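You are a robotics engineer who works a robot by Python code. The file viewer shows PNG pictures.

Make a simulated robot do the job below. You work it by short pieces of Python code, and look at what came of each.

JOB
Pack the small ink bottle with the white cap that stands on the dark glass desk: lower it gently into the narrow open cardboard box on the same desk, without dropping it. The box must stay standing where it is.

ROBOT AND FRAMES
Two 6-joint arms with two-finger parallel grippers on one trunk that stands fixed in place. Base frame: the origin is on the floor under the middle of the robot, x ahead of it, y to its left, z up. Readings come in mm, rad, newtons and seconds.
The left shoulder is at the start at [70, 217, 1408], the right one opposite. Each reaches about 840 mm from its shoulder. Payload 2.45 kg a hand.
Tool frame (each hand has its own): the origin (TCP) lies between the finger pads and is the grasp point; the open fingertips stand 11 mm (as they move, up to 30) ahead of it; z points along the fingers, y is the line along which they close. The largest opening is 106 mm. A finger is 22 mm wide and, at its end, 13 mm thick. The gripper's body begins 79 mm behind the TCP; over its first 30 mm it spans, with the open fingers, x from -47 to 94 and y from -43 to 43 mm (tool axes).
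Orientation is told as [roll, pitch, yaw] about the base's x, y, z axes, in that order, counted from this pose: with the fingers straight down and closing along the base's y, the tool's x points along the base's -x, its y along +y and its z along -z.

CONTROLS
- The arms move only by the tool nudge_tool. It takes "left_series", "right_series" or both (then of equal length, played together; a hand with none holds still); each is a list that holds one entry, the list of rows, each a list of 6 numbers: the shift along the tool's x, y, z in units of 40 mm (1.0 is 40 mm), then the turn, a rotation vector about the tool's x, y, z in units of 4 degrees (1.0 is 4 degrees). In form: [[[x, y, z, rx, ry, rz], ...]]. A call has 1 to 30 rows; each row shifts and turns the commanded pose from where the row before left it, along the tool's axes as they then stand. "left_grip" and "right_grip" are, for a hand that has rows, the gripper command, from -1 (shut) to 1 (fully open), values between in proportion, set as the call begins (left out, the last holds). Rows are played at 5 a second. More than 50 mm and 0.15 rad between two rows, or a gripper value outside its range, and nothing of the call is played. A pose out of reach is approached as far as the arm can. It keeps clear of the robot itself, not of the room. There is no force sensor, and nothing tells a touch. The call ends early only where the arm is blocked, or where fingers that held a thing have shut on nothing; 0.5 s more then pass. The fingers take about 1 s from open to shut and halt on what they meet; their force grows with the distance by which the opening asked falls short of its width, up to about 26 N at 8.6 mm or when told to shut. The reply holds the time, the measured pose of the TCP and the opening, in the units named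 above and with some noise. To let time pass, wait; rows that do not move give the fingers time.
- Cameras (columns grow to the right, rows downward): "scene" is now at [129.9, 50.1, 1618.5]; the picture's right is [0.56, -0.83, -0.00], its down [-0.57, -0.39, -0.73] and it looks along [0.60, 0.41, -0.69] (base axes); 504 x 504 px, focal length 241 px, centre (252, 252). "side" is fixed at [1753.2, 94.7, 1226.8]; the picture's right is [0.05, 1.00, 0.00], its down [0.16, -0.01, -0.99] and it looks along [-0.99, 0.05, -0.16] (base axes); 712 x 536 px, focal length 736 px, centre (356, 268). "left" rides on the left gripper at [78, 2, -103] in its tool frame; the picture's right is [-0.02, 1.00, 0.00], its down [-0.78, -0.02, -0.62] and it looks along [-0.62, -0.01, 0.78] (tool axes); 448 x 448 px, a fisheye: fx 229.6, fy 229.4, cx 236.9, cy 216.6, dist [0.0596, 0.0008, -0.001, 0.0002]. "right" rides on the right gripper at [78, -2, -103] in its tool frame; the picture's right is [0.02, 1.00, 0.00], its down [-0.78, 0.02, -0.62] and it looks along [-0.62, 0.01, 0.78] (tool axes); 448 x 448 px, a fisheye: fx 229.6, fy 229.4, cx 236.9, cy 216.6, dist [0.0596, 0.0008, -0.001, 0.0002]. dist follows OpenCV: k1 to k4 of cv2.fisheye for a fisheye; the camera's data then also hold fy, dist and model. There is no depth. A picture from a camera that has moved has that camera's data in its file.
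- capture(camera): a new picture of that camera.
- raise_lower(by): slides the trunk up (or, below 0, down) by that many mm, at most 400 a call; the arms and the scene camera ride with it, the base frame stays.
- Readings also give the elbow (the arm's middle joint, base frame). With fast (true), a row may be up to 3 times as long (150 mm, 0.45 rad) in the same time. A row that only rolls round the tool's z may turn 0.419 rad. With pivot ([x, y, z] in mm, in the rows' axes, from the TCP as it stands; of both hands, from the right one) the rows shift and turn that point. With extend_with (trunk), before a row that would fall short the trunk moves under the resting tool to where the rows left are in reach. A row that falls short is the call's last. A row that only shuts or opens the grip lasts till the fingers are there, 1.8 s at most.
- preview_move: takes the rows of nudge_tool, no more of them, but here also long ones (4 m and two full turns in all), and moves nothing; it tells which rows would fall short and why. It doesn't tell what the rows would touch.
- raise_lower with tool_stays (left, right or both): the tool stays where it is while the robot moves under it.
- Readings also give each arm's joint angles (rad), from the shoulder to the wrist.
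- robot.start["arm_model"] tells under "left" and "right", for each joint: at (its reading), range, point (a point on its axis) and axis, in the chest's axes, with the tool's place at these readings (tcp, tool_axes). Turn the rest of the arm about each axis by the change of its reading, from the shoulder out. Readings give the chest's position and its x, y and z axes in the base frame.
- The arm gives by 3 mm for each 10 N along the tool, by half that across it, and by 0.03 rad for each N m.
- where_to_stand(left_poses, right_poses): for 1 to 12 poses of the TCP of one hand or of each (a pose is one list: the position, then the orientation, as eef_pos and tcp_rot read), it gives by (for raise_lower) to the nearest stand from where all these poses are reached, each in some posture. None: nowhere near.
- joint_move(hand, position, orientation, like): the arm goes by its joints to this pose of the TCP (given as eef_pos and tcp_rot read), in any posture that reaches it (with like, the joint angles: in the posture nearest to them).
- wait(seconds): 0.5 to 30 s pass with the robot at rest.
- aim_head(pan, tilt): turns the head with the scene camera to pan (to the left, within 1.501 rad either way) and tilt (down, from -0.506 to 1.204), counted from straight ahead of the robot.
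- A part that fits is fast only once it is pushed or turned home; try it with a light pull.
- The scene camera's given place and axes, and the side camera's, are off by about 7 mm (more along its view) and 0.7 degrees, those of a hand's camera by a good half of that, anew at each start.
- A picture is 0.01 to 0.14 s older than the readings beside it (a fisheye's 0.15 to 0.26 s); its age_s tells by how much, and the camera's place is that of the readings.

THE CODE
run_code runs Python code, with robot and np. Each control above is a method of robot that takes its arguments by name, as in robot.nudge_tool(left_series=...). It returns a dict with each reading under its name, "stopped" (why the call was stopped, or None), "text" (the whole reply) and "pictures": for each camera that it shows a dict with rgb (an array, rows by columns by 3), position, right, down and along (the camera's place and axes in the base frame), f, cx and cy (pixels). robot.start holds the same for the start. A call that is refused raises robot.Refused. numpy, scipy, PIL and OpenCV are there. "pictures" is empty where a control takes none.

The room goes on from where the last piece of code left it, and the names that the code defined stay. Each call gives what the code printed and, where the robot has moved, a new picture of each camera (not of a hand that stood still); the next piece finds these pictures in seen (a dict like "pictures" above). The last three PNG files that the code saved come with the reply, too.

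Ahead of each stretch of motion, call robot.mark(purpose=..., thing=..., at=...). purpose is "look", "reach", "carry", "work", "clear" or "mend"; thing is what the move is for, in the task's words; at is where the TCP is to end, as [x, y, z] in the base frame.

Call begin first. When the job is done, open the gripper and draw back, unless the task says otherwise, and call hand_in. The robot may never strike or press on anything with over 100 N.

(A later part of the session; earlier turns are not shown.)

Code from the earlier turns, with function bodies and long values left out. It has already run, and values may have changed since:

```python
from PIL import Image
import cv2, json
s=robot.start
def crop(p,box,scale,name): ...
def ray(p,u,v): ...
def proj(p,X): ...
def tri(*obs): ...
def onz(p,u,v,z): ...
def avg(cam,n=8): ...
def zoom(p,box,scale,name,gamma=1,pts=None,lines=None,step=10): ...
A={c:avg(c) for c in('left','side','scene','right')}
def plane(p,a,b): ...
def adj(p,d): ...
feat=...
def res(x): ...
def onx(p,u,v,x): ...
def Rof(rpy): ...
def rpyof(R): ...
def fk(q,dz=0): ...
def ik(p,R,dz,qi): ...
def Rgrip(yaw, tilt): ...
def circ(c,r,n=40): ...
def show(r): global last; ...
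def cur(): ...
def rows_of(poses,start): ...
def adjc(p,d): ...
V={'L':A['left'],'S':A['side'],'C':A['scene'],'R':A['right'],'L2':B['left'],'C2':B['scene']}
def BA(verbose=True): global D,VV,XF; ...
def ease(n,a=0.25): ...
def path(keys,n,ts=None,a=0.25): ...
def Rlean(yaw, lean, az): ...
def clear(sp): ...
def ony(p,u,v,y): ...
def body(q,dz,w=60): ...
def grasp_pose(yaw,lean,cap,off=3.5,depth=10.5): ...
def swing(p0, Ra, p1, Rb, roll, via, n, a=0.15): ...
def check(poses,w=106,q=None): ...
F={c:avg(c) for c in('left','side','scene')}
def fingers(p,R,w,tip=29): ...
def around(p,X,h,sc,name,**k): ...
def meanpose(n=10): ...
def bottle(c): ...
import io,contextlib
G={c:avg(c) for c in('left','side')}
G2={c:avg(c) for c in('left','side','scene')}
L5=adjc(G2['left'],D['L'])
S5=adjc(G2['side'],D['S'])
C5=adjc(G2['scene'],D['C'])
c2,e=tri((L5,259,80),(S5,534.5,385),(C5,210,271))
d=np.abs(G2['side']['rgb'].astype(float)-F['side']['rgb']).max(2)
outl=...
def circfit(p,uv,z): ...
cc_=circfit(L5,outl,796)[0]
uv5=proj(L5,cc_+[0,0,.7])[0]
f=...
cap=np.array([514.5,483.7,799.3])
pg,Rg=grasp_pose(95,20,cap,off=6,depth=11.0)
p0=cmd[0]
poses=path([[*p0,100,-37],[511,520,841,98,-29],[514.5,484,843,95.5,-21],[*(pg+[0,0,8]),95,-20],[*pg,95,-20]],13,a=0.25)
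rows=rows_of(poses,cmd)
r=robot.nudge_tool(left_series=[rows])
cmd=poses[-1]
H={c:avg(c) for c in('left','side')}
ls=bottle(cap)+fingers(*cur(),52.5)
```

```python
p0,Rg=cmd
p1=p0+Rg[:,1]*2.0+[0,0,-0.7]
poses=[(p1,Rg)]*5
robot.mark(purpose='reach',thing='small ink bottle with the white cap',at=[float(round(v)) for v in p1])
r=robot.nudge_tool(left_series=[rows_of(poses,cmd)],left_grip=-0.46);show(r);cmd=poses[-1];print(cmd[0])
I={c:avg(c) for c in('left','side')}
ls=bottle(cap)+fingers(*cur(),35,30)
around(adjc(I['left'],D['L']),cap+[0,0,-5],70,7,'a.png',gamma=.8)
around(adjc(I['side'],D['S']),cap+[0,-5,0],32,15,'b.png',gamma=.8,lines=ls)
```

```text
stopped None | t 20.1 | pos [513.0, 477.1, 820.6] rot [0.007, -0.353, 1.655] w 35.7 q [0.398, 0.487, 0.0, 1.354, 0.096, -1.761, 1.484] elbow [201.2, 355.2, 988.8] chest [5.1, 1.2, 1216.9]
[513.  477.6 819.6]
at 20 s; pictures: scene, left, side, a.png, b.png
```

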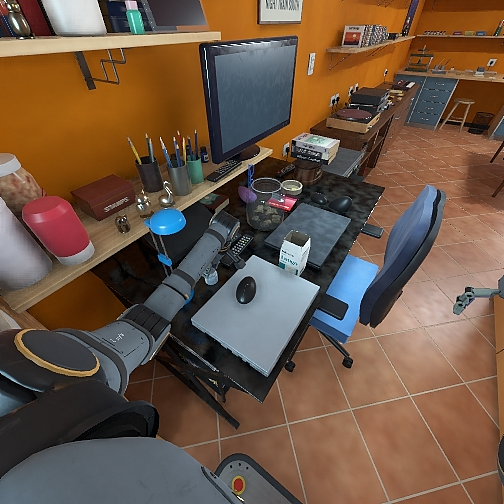

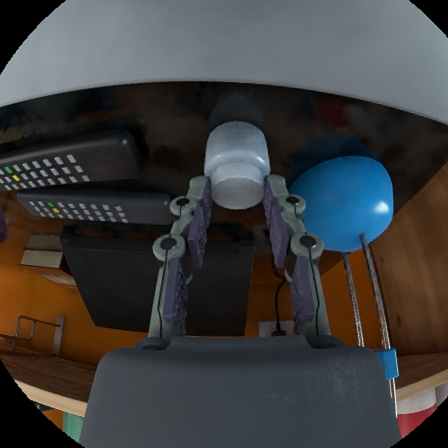

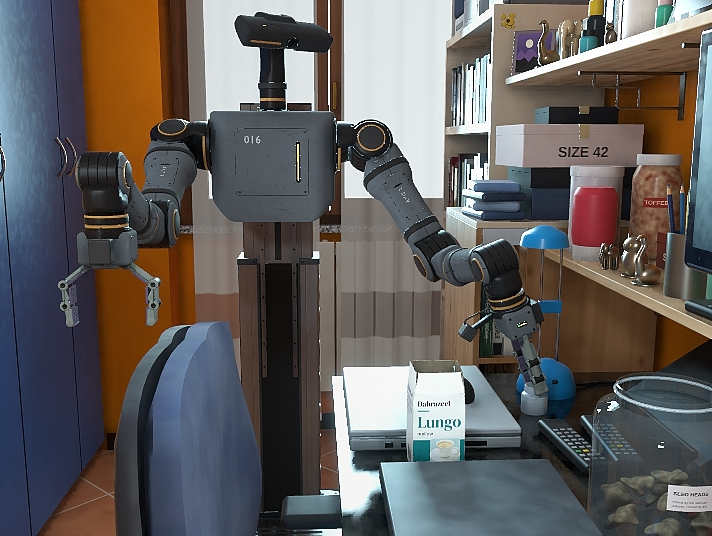

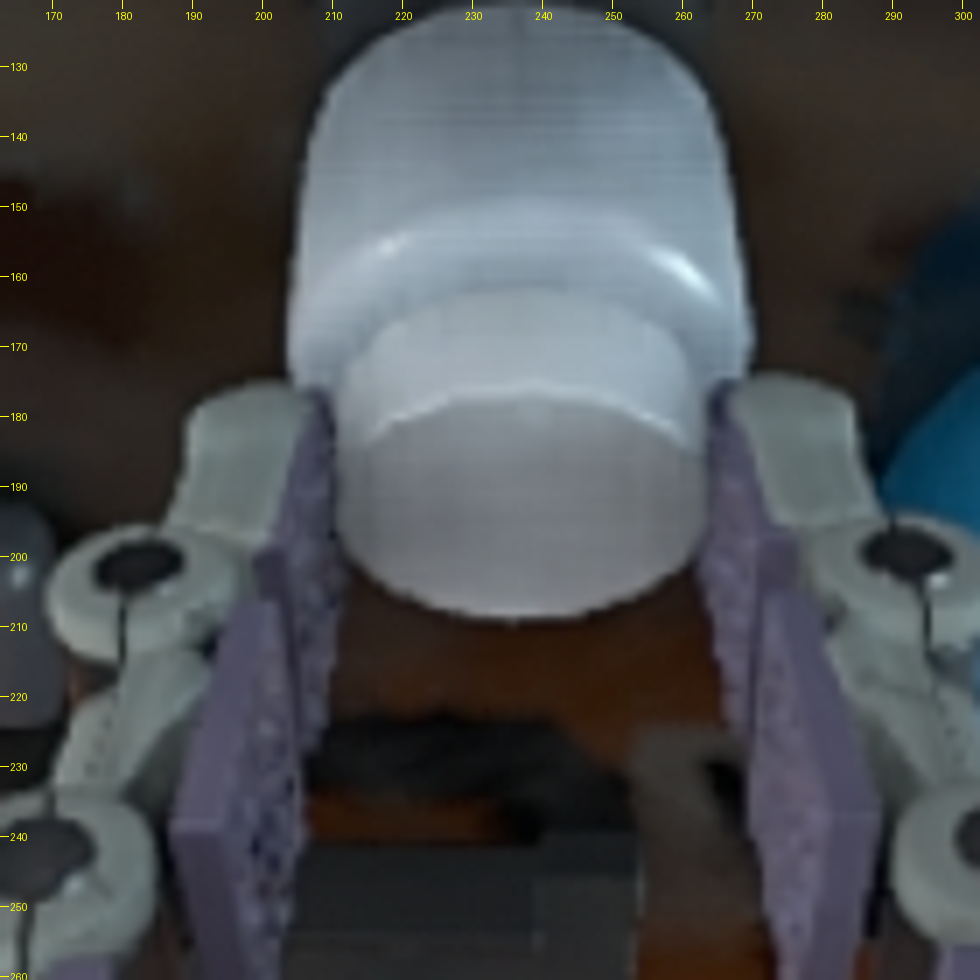

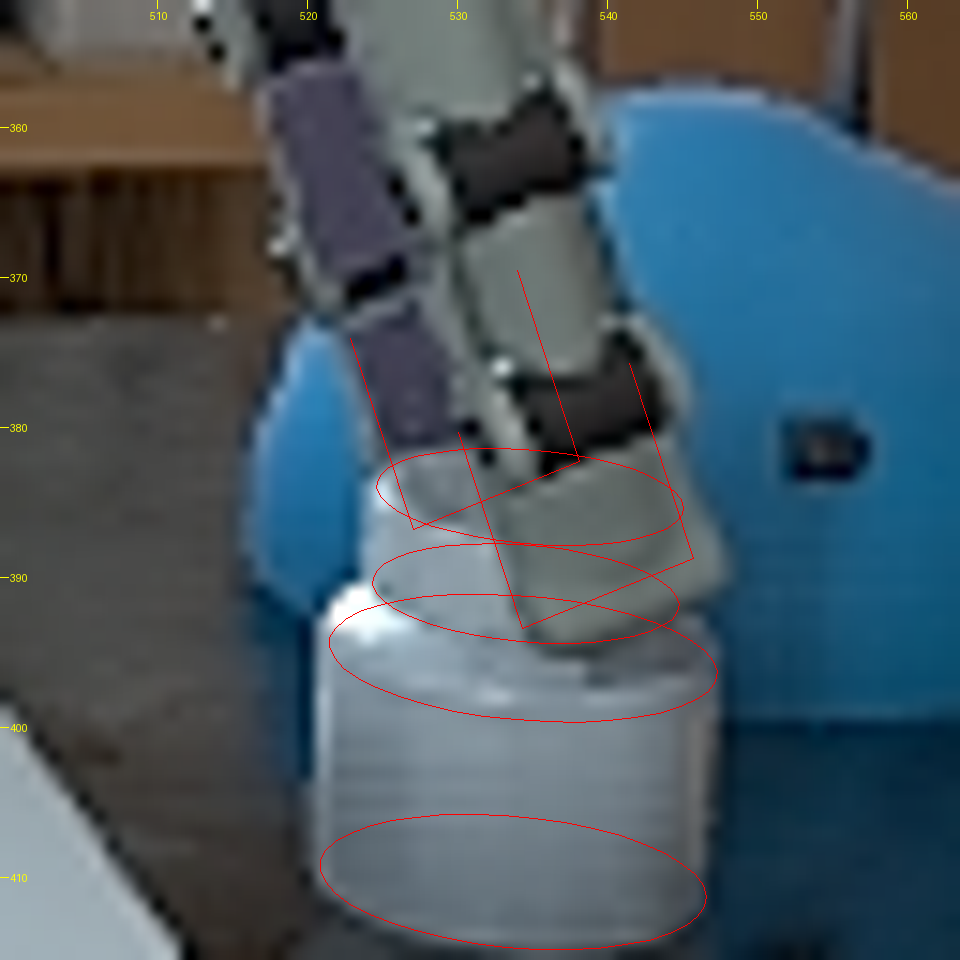

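```python
pc,Rc=cur();capT=Rc.T@(np.array([512.5,483.2,799.0])-pc);capT[1]=0;print(capT)
p0=cmd[0]
Rb=Rgrip(0,-20);hov=np.array([722,268.6,968.])-Rb@capT;print(hov)
poses=path([[*p0,95,-20],[p0[0]+2,p0[1]-4,850,94,-20],[565,405,945,64,-20],[655,312,998,22,-20],[*hov,0,-20]],22,a=0.22)
check(poses,36)
print([(p+R@capT-[0,0,49]).round(0).tolist() for p,R in poses])
rows=rows_of(poses,cmd);a=np.array(rows);print(np.linalg.norm(a[:,:3],axis=1).max()*40,np.radians(np.linalg.norm(a[:,3:],axis=1).max()*4))
print(robot.preview_move(left_series=[rows])['text'])
```

```text
[ 1.7  0.  22.4]
[716.  268.6 989.6]
ikerr 0.0 q [1.01, 0.1, 0.0, 1.01, 0.08, -1.67, -0.06] {'head': 31, 'rods': 70, 'base': 30, 'shelf': 116, 'figs': 147, 'dark': 136, 'jar': 185, 'box': 51, 'cab': 58}
[[513.0, 483.0, 752.0], [513.0, 483.0, 761.0], [514.0, 481.0, 775.0], [517.0, 476.0, 791.0], [523.0, 468.0, 810.0], [532.0, 456.0, 829.0], [542.0, 442.0, 845.0], [554.0, 427.0, 860.0], [566.0, 413.0, 873.0], [577.0, 399.0, 883.0], [590.0, 385.0, 894.0], [603.0, 371.0, 905.0], [617.0, 356.0, 914.0], [631.0, 342.0, 921.0], [646.0, 327.0, 926.0], [661.0, 314.0, 927.0], [677.0, 301.0, 927.0], [693.0, 289.0, 925.0], [705.0, 280.0, 923.0], [715.0, 274.0, 921.0], [720.0, 270.0, 920.0], [722.0, 269.0, 919.0]]
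24.098852437696966 0.1159594209811148
every row is in reach
at 20 s; pictures: scene, side
```

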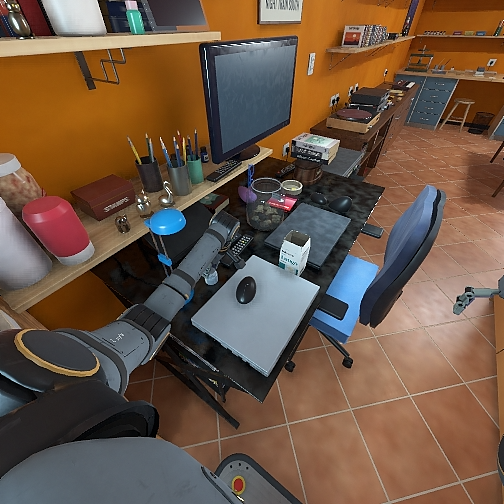

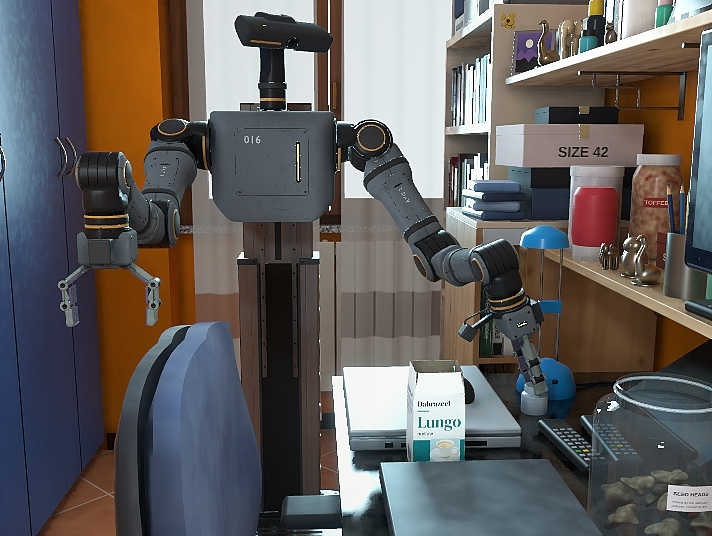

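```python
robot.mark(purpose='carry',thing='small ink bottle with the white cap',at=[float(round(v)) for v in hov])
r=robot.nudge_tool(left_series=[rows]);show(r);cmd=poses[-1];print(cmd[0])
J={c:avg(c) for c in('left','side','scene')}
pc,Rc=cur();cb=pc+Rc@capT
rim=np.array([XF[k] for k in('rim_n-','rim_n+','side+_f','rim_f+','rim_f-','side-_f','side-_n')])
around(adjc(J['left'],D['L']),cb+[0,0,-45],80,6,'a.png',gamma=.9,pts=rim)
around(adjc(J['side'],D['S']),cb+[0,0,-35],50,10,'b.png',gamma=1.1,pts=rim,lines=bottle(cb))
around(adjc(J['scene'],D['C']),cb+[0,0,-35],35,12,'c.png',gamma=.9,pts=rim)
```

```text
stopped None | t 24.9 | pos [717.3, 267.3, 988.9] rot [0.003, -0.347, 0.002] w 35.7 q [1.005, 0.098, 0.0, 1.011, 0.072, -1.669, -0.049] elbow [337.4, 243.1, 1085.8] chest [6.4, 0.2, 1217.5]
[716.  268.6 989.6]
at 25 s; pictures: scene, left, side, a.png, b.png, c.png
```

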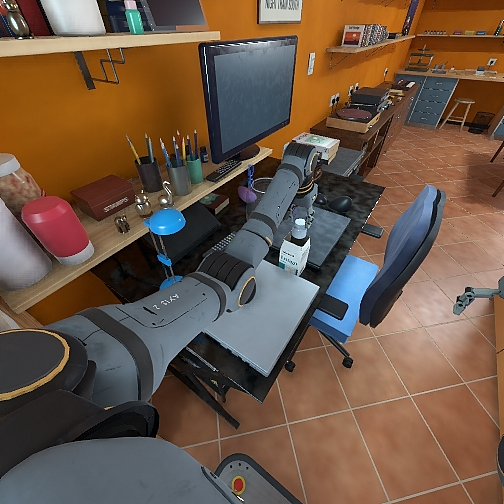

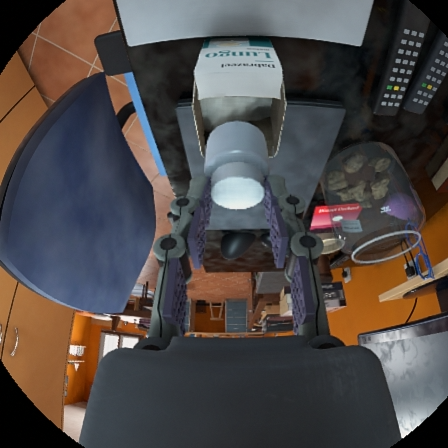

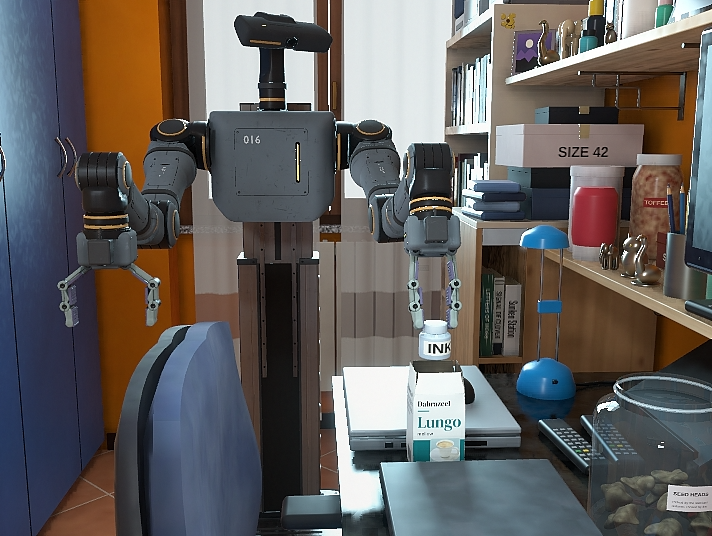

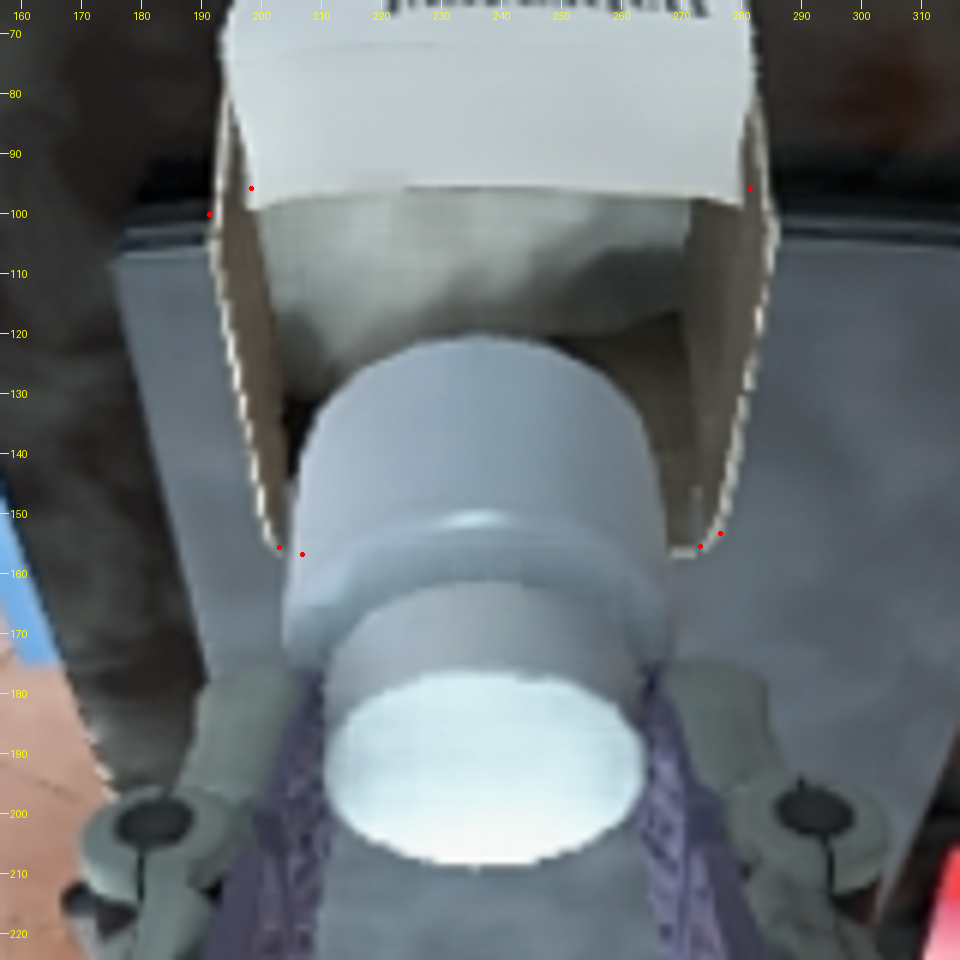

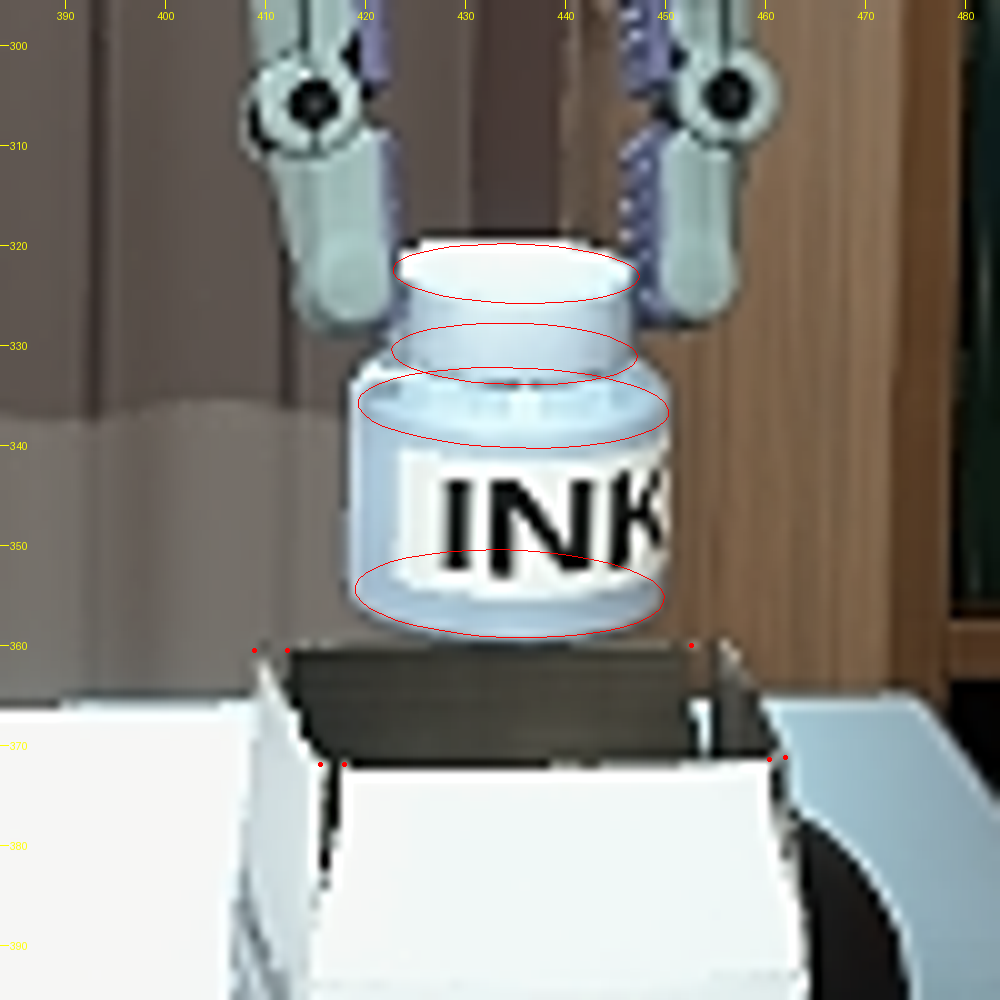

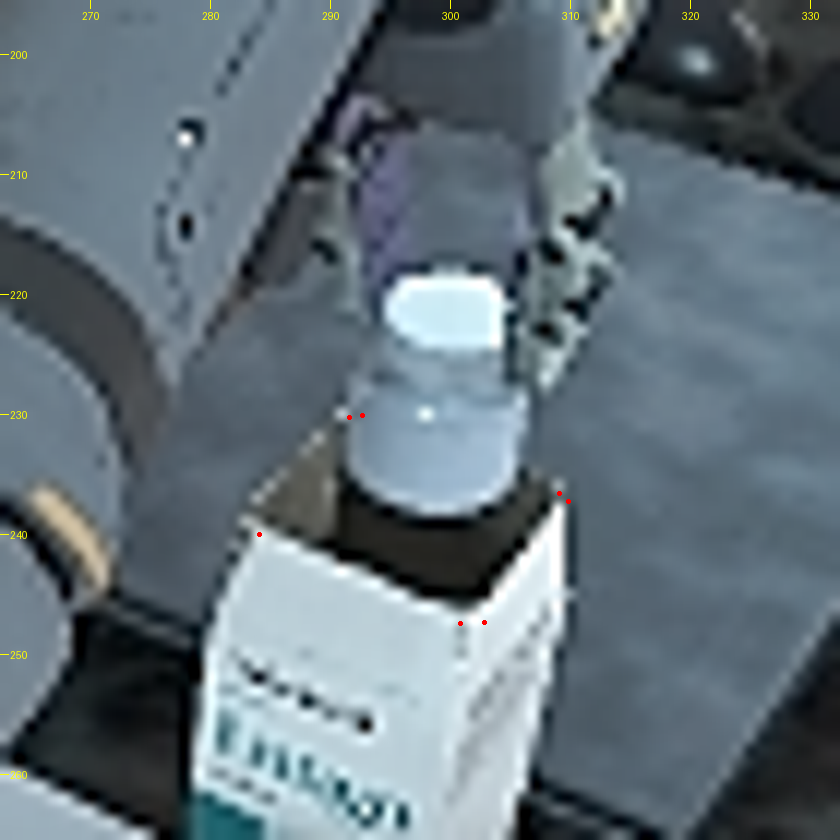

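```python
CAMT=None
def tcp_from_cam(p):
    M=np.stack([p['right'],p['down'],p['along']],1)
    Rr=M@MC.T;return p['position']-Rr@CAMT,Rr
pA=A['left'];RA=Rof(s['left_tcp_rot']);MC=RA.T@np.stack([pA['right'],pA['down'],pA['along']],1);CAMT=RA.T@(pA['position']-np.array(s['left_eef_pos']))
def shift(a,b,box):
    x0,y0,x1,y1=box
    g=lambda p:cv2.GaussianBlur(cv2.cvtColor(p['rgb'],cv2.COLOR_RGB2GRAY).astype(np.float32),(0,0),0.8)
    ga,gb=g(a),g(b);m=cv2.matchTemplate(gb,ga[y0:y1,x0:x1],cv2.TM_CCOEFF_NORMED)
    mask=np.full_like(m,-2);mask[max(1,y0-25):y0+70,x0-12:x0+12]=0
    y,x=np.unravel_index(np.argmax(m+mask),m.shape)
    W=np.array([[1,0,x],[0,1,y]],np.float32)
    try: c,W=cv2.findTransformECC(ga[y0:y1,x0:x1],gb,W,cv2.MOTION_TRANSLATION,(3,100,1e-6),None,1)
    except Exception: c=-1
    return round(float(W[0,2]-x0),2),round(float(W[1,2]-y0),2),round(float(c),3)
LOG=[]
def look():
    K={c:avg(c,10) for c in('left','side')}
    t,Rr=tcp_from_cam(K['left'])
    print('cmd',cmd[0],'read',t,'diff',t-cmd[0],'rpy',rpyof(Rr).round(4).tolist())
    print(' cap in hand',shift(J['left'],K['left'],(216,170,258,214)),'hand in side',shift(J['side'],K['side'],(415,222,452,252)),'box in side',shift(J['side'],K['side'],(416,398,463,458)))
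    LOG.append((cmd[0].copy(),t,K));return K
print('hover read',tcp_from_cam(J['left'])[0])
def pics(K):
    zoom(K['left'],(160,90,320,250),6,'a.png',0.85);zoom(K['side'],(395,320,480,405),11,'b.png',1.1)
p0=cmd[0];p1=p0+[0,2.2,-52]
poses=[(p0+(p1-p0)*[1,0,1]*t+(p1-p0)*[0,1,0]*min(1,t*4),Rb) for t in ease(11,.3)]
robot.mark(purpose='carry',thing='small ink bottle with the white cap',at=[716,271,918])
r=robot.nudge_tool(left_series=[rows_of(poses,cmd)]);show(r);cmd=poses[-1]
K=look();pics(K)
```

```text
hover read [720.1 267.3 988.5]
stopped None | t 27.5 | pos [718.0, 269.2, 936.6] rot [0.003, -0.347, 0.002] w 35.7 q [0.939, 0.103, 0.0, 0.965, 0.08, -1.557, -0.054] elbow [325.7, 250.3, 1064.7] chest [6.2, 0.4, 1217.5]
cmd [716.  270.8 937.6] read [721.  271.3 937.2] diff [ 5.1  0.5 -0.4] rpy [0.0027, -0.345, 0.0074]
 cap in hand (0.29, 0.03, 0.99) hand in side (1.14, 34.85, 0.955) box in side (0.0, 0.0, 1.0)
at 27 s; pictures: scene, left, side, a.png, b.png
```

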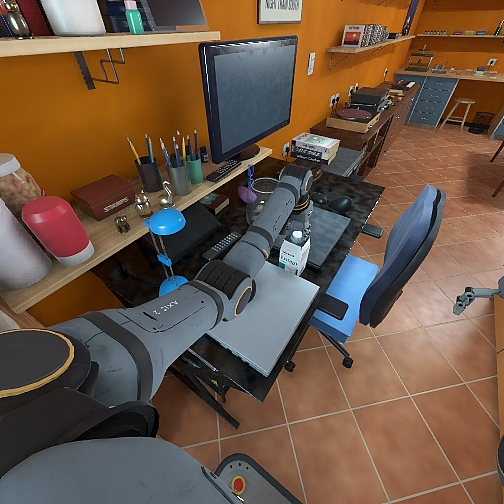

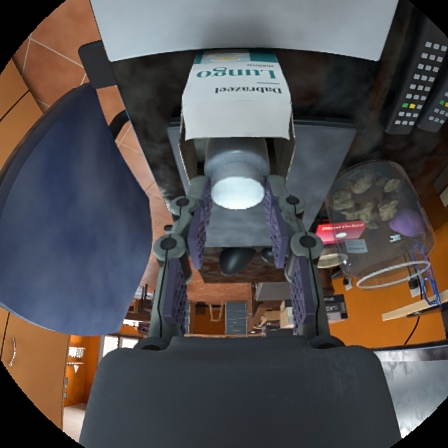

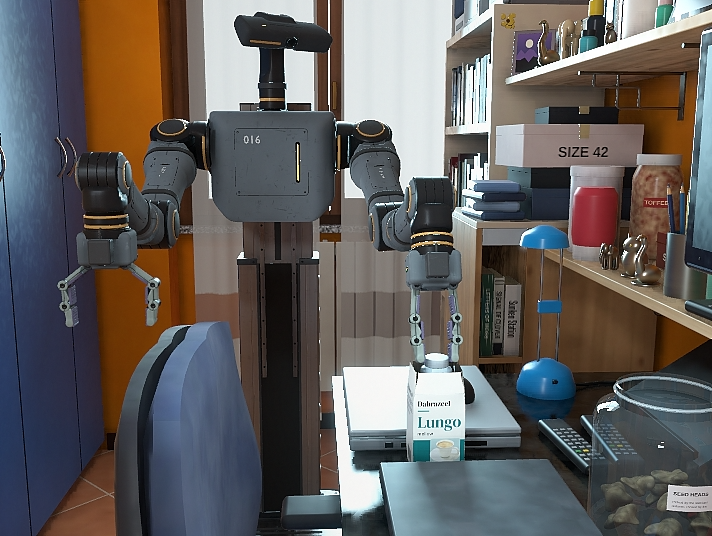

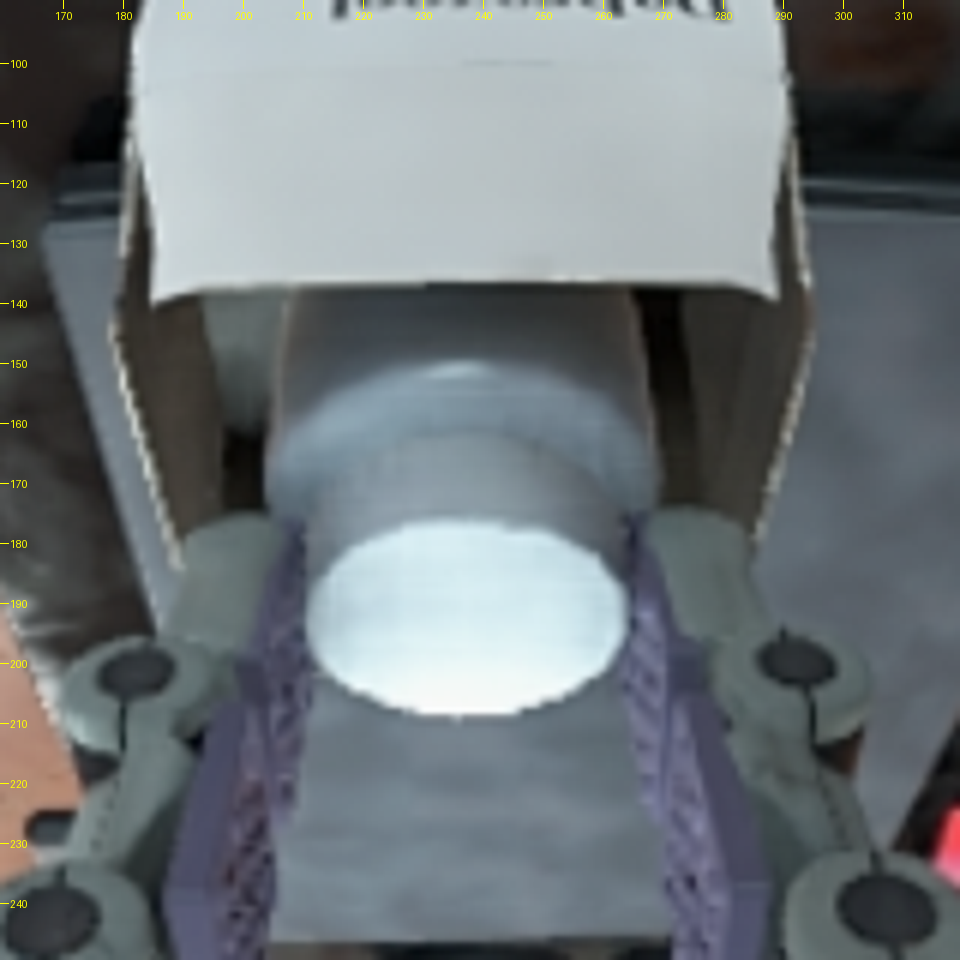

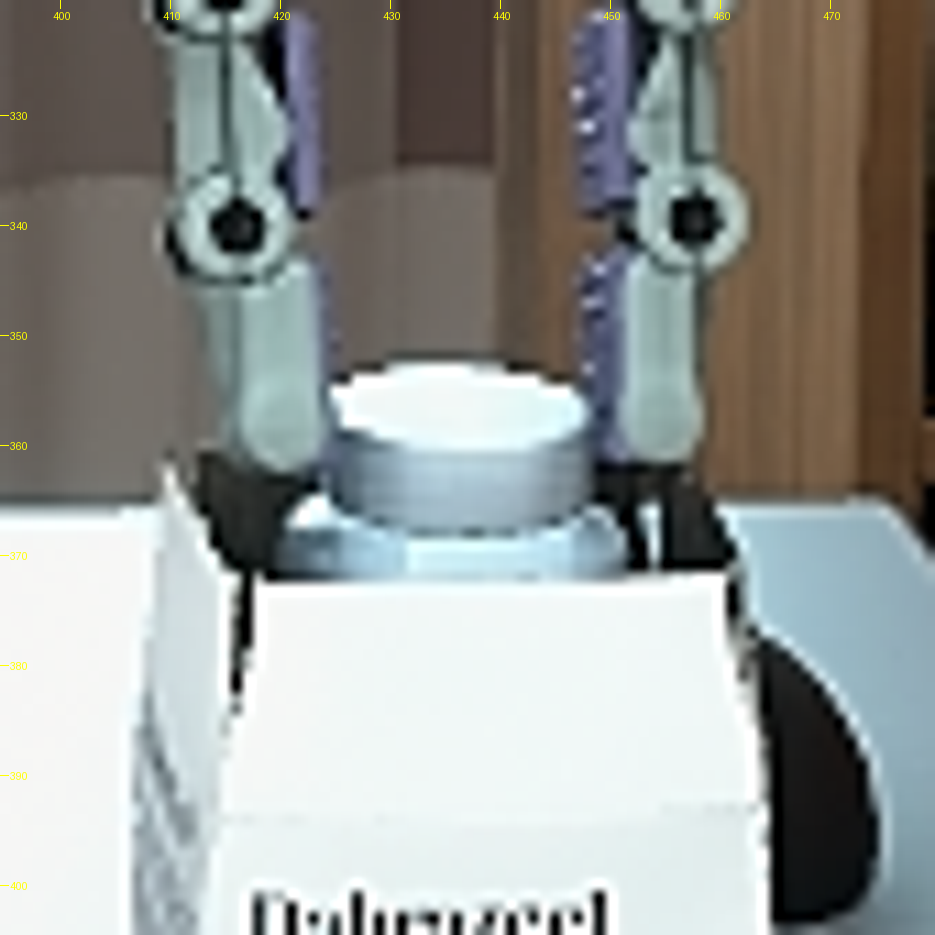

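```python
def edge_v(p,u0=226,u1=248,v0=125,v1=190):
    g=p['rgb'][v0:v1,u0:u1].astype(float).mean((1,2));d=-np.diff(g);i=np.argmax(d[:]*(np.arange(len(d))<np.argmax(d>0.5*d.max())+4))
    w=d[i-2:i+3].clip(0);return v0+.5+(w*np.arange(i-2,i+3)).sum()/w.sum()
K0=K;cmd0=cmd[0].copy();LK=adjc(K0['left'],D['L']);v00=edge_v(K0['left']);Xe=onz(LK,237,v00,902);print(v00,Xe)
SK=adjc(K0['side'],D['S']);Xk=cur()[0]+Rb@[-12,0,-15]
def probe():
    K=look();d=cmd[0]-cmd0
    pe=proj(LK,Xe-d)[0][1];g=proj(LK,Xe-d+[0,0,1])[0][1]-pe;ve=edge_v(K['left'])
    ps=(proj(SK,Xk+d)-proj(SK,Xk))[0];ss=shift(K0['side'],K['side'],(410,312,462,346))
    print(' flap edge',round(ve,2),'expected',round(pe,2),'-> hand high by',round((pe-ve)/g,2),'| side',ss,'expected',ps.round(2).tolist(),'| bottle bottom z',round(866.2+d[2],1))
    pics(K);return K
def down(dz,n,dx=0,dy=0):
    global cmd
    p0=cmd[0];poses=[(p0+np.array([dx,dy,-dz])*(i+1)/n,cmd[1]) for i in range(n)]
    r=robot.nudge_tool(left_series=[rows_of(poses,cmd)]);show(r);cmd=poses[-1]
down(9,3,dx=-1);K=probe()
```

```text
136.4881186174391 [689.9 270.7 902. ]
stopped None | t 28.5 | pos [716.8, 270.3, 928.9] rot [0.003, -0.347, 0.002] w 35.7 q [0.92, 0.101, 0.0, 0.972, 0.079, -1.545, -0.052] elbow [321.0, 247.4, 1061.8] chest [6.2, 0.3, 1217.5]
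cmd [715.  270.8 928.6] read [718.4 269.9 928.7] diff [ 3.4 -0.9  0.1] rpy [0.0019, -0.3461, 0.0079]
 cap in hand (0.37, -0.17, 0.974) hand in side (0.57, 40.5, 0.954) box in side (0.0, -0.0, 1.0)
 flap edge 149.84 expected 148.27 -> hand high by -1.28 | side (-0.55, 5.64, 0.952) expected [-0.23, 5.83] | bottle bottom z 857.2
at 29 s; pictures: scene, left, side, a.png, b.png
```

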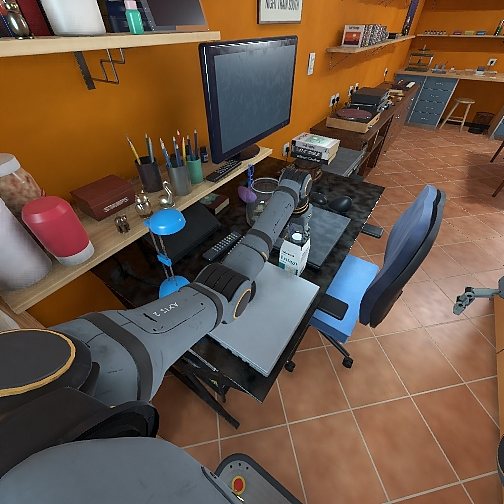

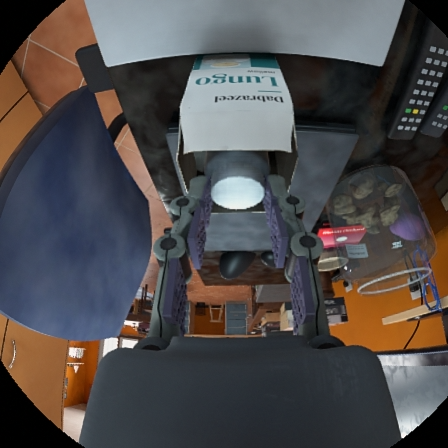

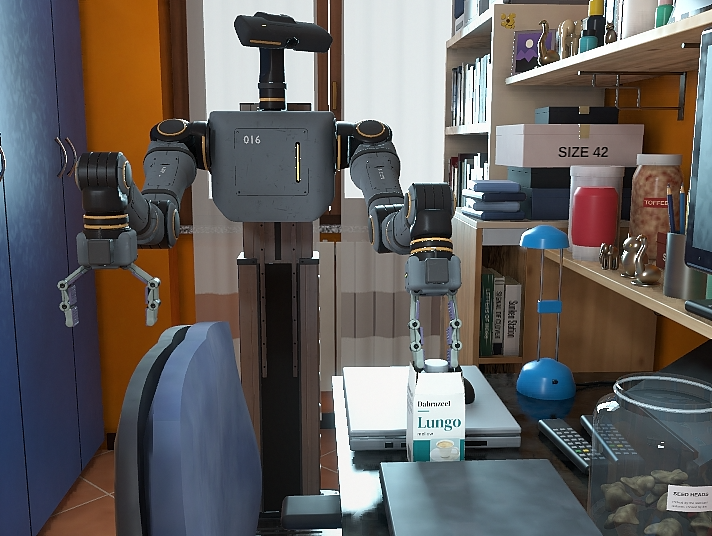

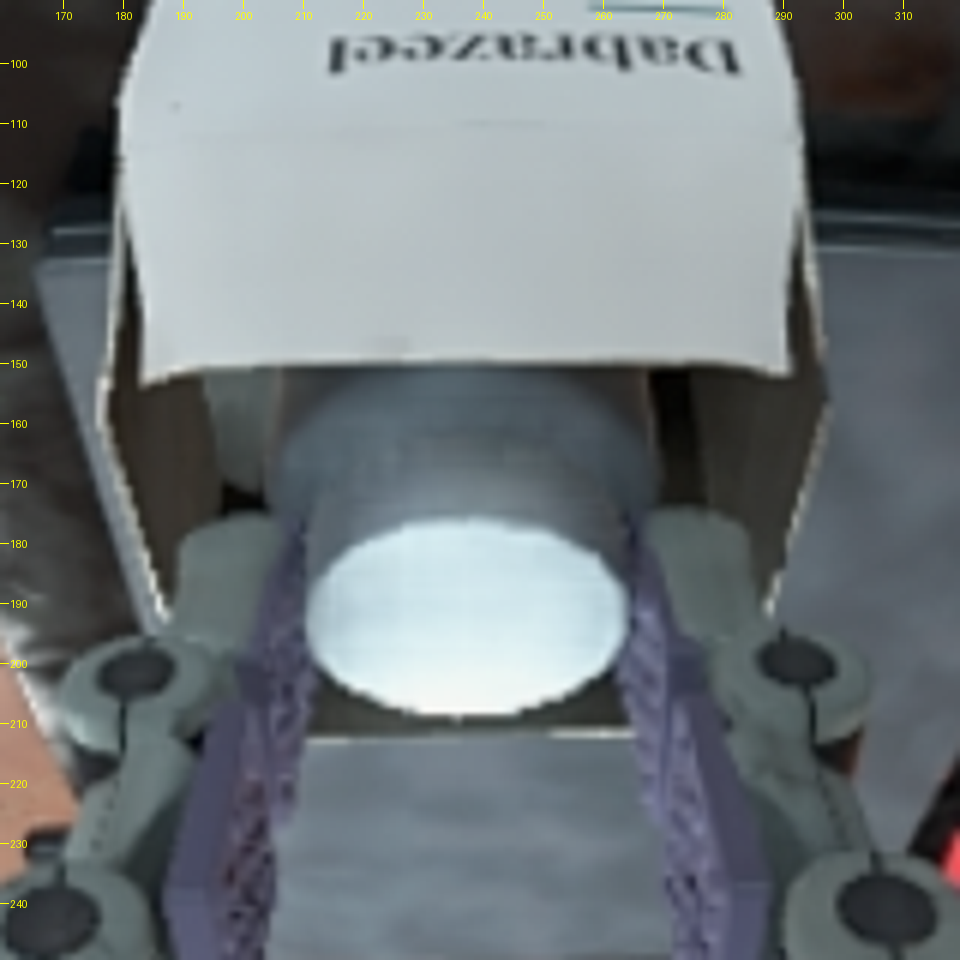

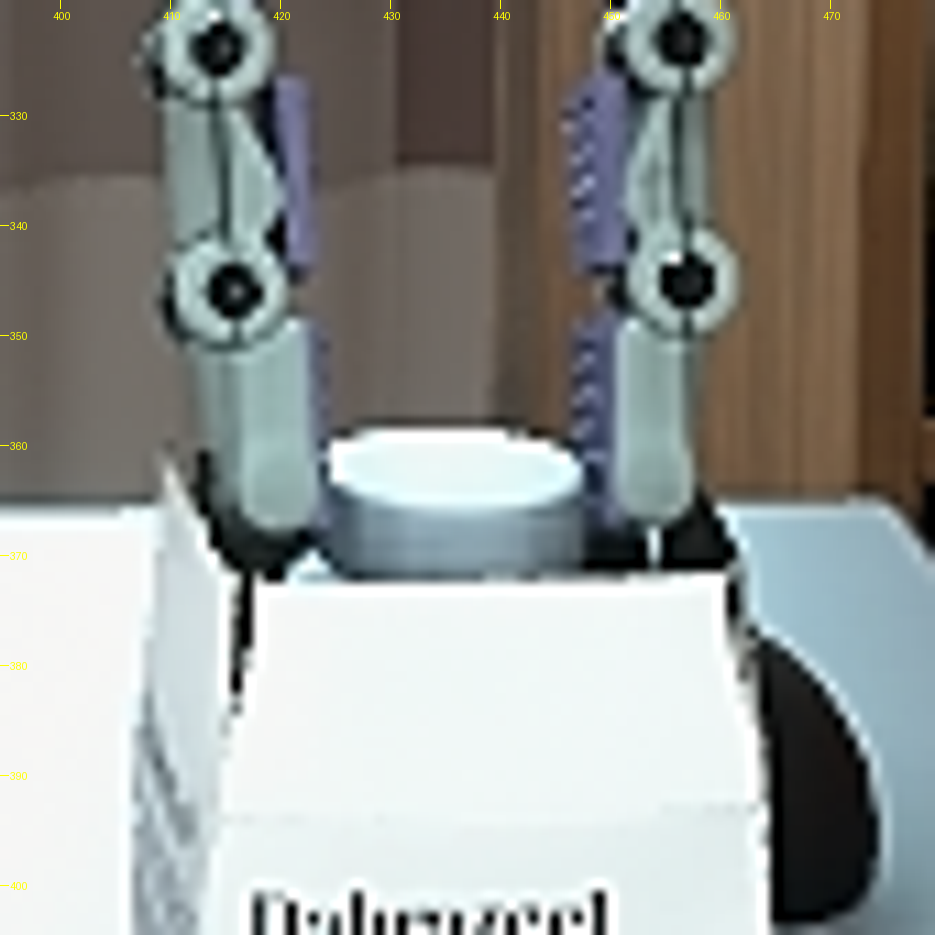

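```python
down(5,2);K=probe()
```

```text
stopped None | t 29.3 | pos [716.3, 268.0, 924.0] rot [0.003, -0.347, 0.002] w 35.7 q [0.913, 0.101, 0.0, 0.97, 0.08, -1.536, -0.052] elbow [320.2, 247.8, 1057.0] chest [6.2, 0.3, 1217.5]
cmd [715.  270.8 923.6] read [717.8 270.  924.7] diff [ 2.9 -0.8  1. ] rpy [0.0023, -0.3462, 0.0073]
 cap in hand (0.38, -0.01, 0.978) hand in side (0.27, 43.51, 0.947) box in side (0.0, 0.0, 1.0)
 flap edge 153.4 expected 154.53 -> hand high by 0.88 | side (-1.0, 8.35, 0.935) expected [-0.3, 9.16] | bottle bottom z 852.2
at 29 s; pictures: scene, left, side, a.png, b.png
```

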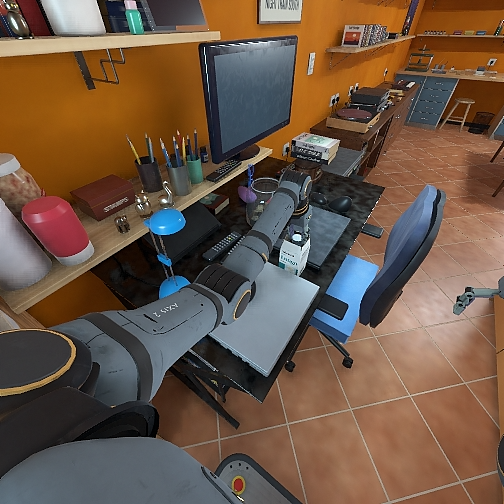

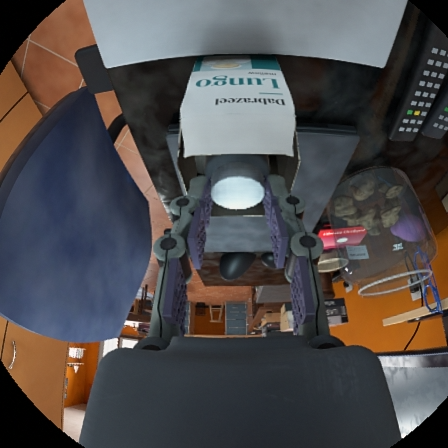

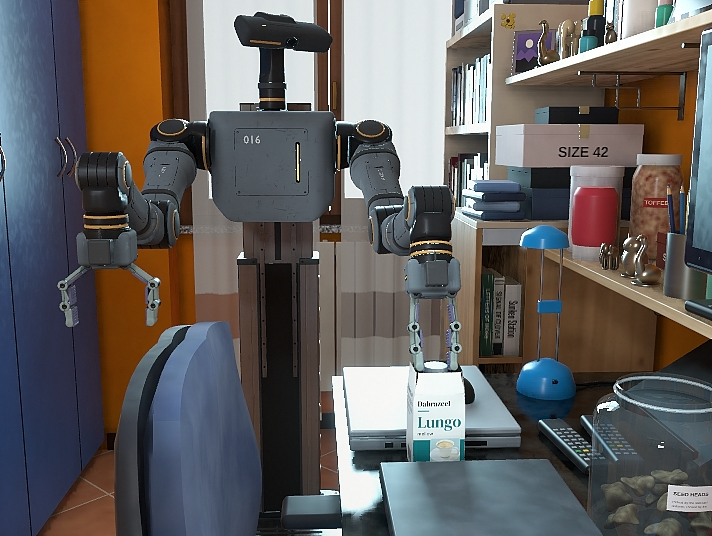

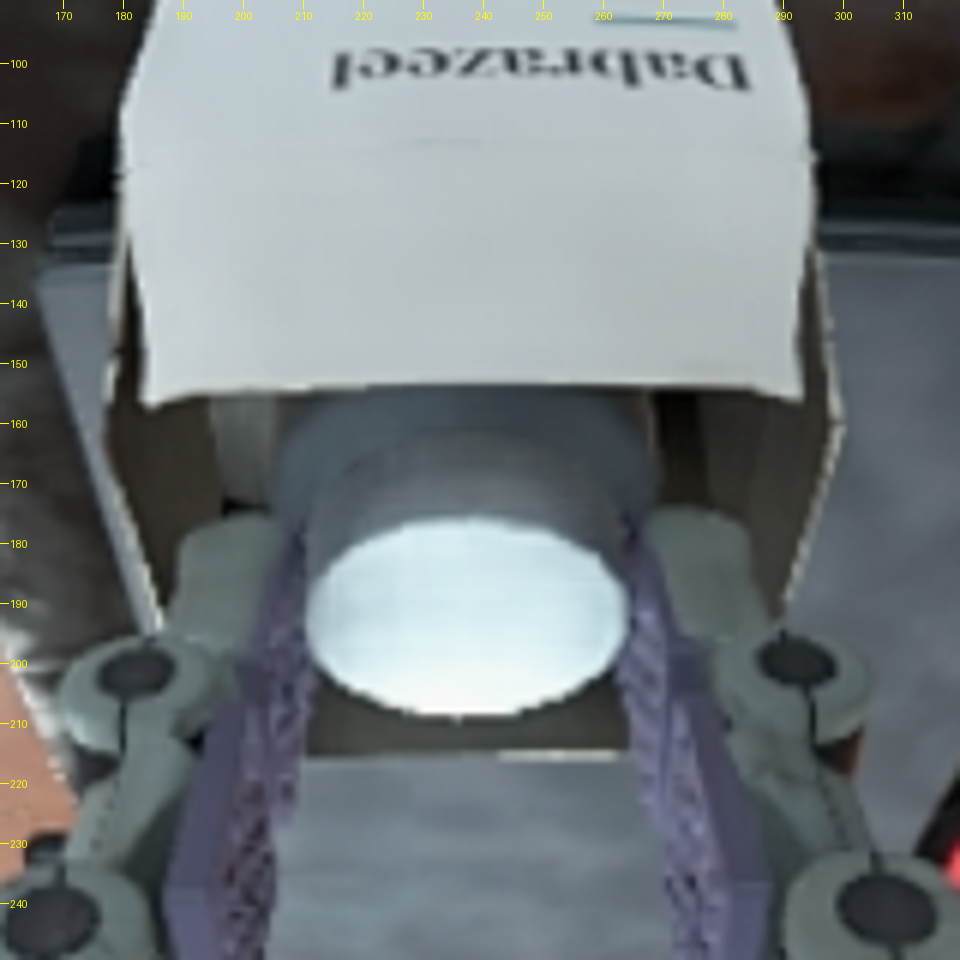

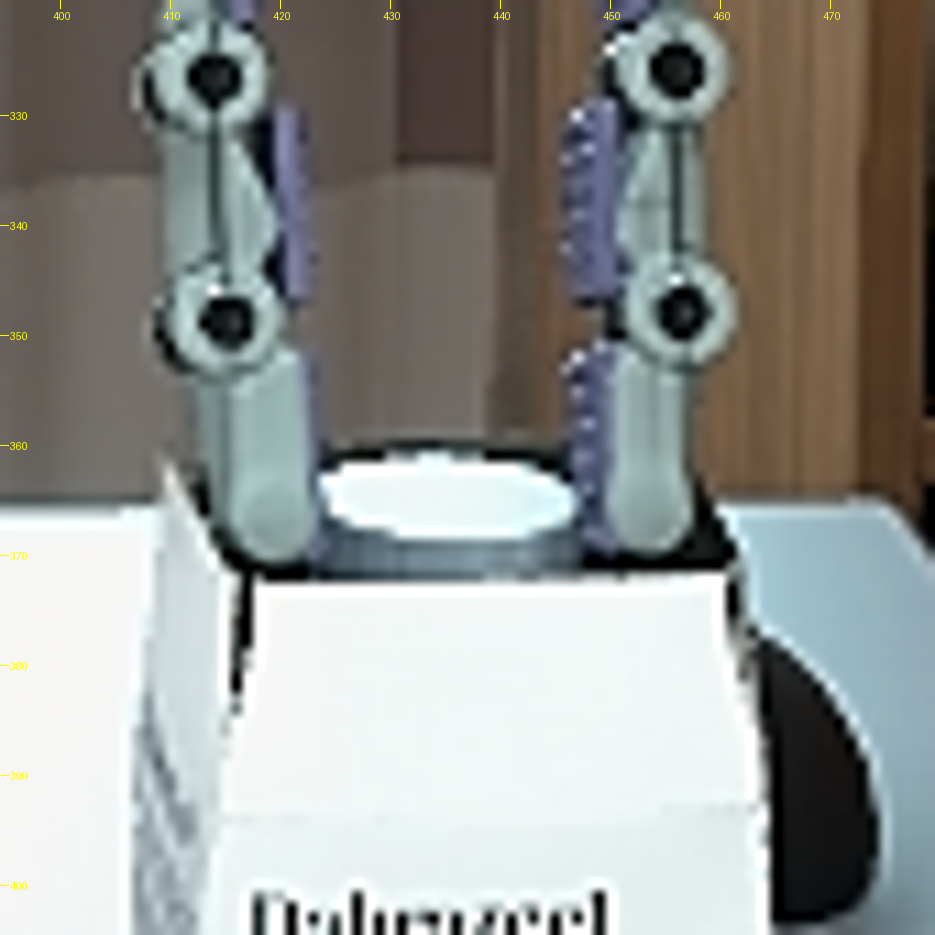

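```python
down(4,2,dy=0.7);K=probe()
```

```text
stopped None | t 30.1 | pos [716.3, 270.0, 918.2] rot [0.003, -0.347, 0.002] w 35.7 q [0.908, 0.101, 0.0, 0.963, 0.08, -1.525, -0.054] elbow [321.3, 246.3, 1058.0] chest [6.2, 0.3, 1217.5]
cmd [715.  271.5 919.6] read [718.6 270.4 918.5] diff [ 3.6 -1.1 -1.1] rpy [0.0027, -0.3443, 0.0068]
 cap in hand (0.34, 0.19, 0.962) hand in side (0.5, 46.43, 0.949) box in side (-0.0, -0.0, 1.0)
 flap edge 160.45 expected 159.83 -> hand high by -0.46 | side (-0.56, 11.43, 0.923) expected [0.12, 11.82] | bottle bottom z 848.2
at 30 s; pictures: scene, left, side, a.png, b.png
```

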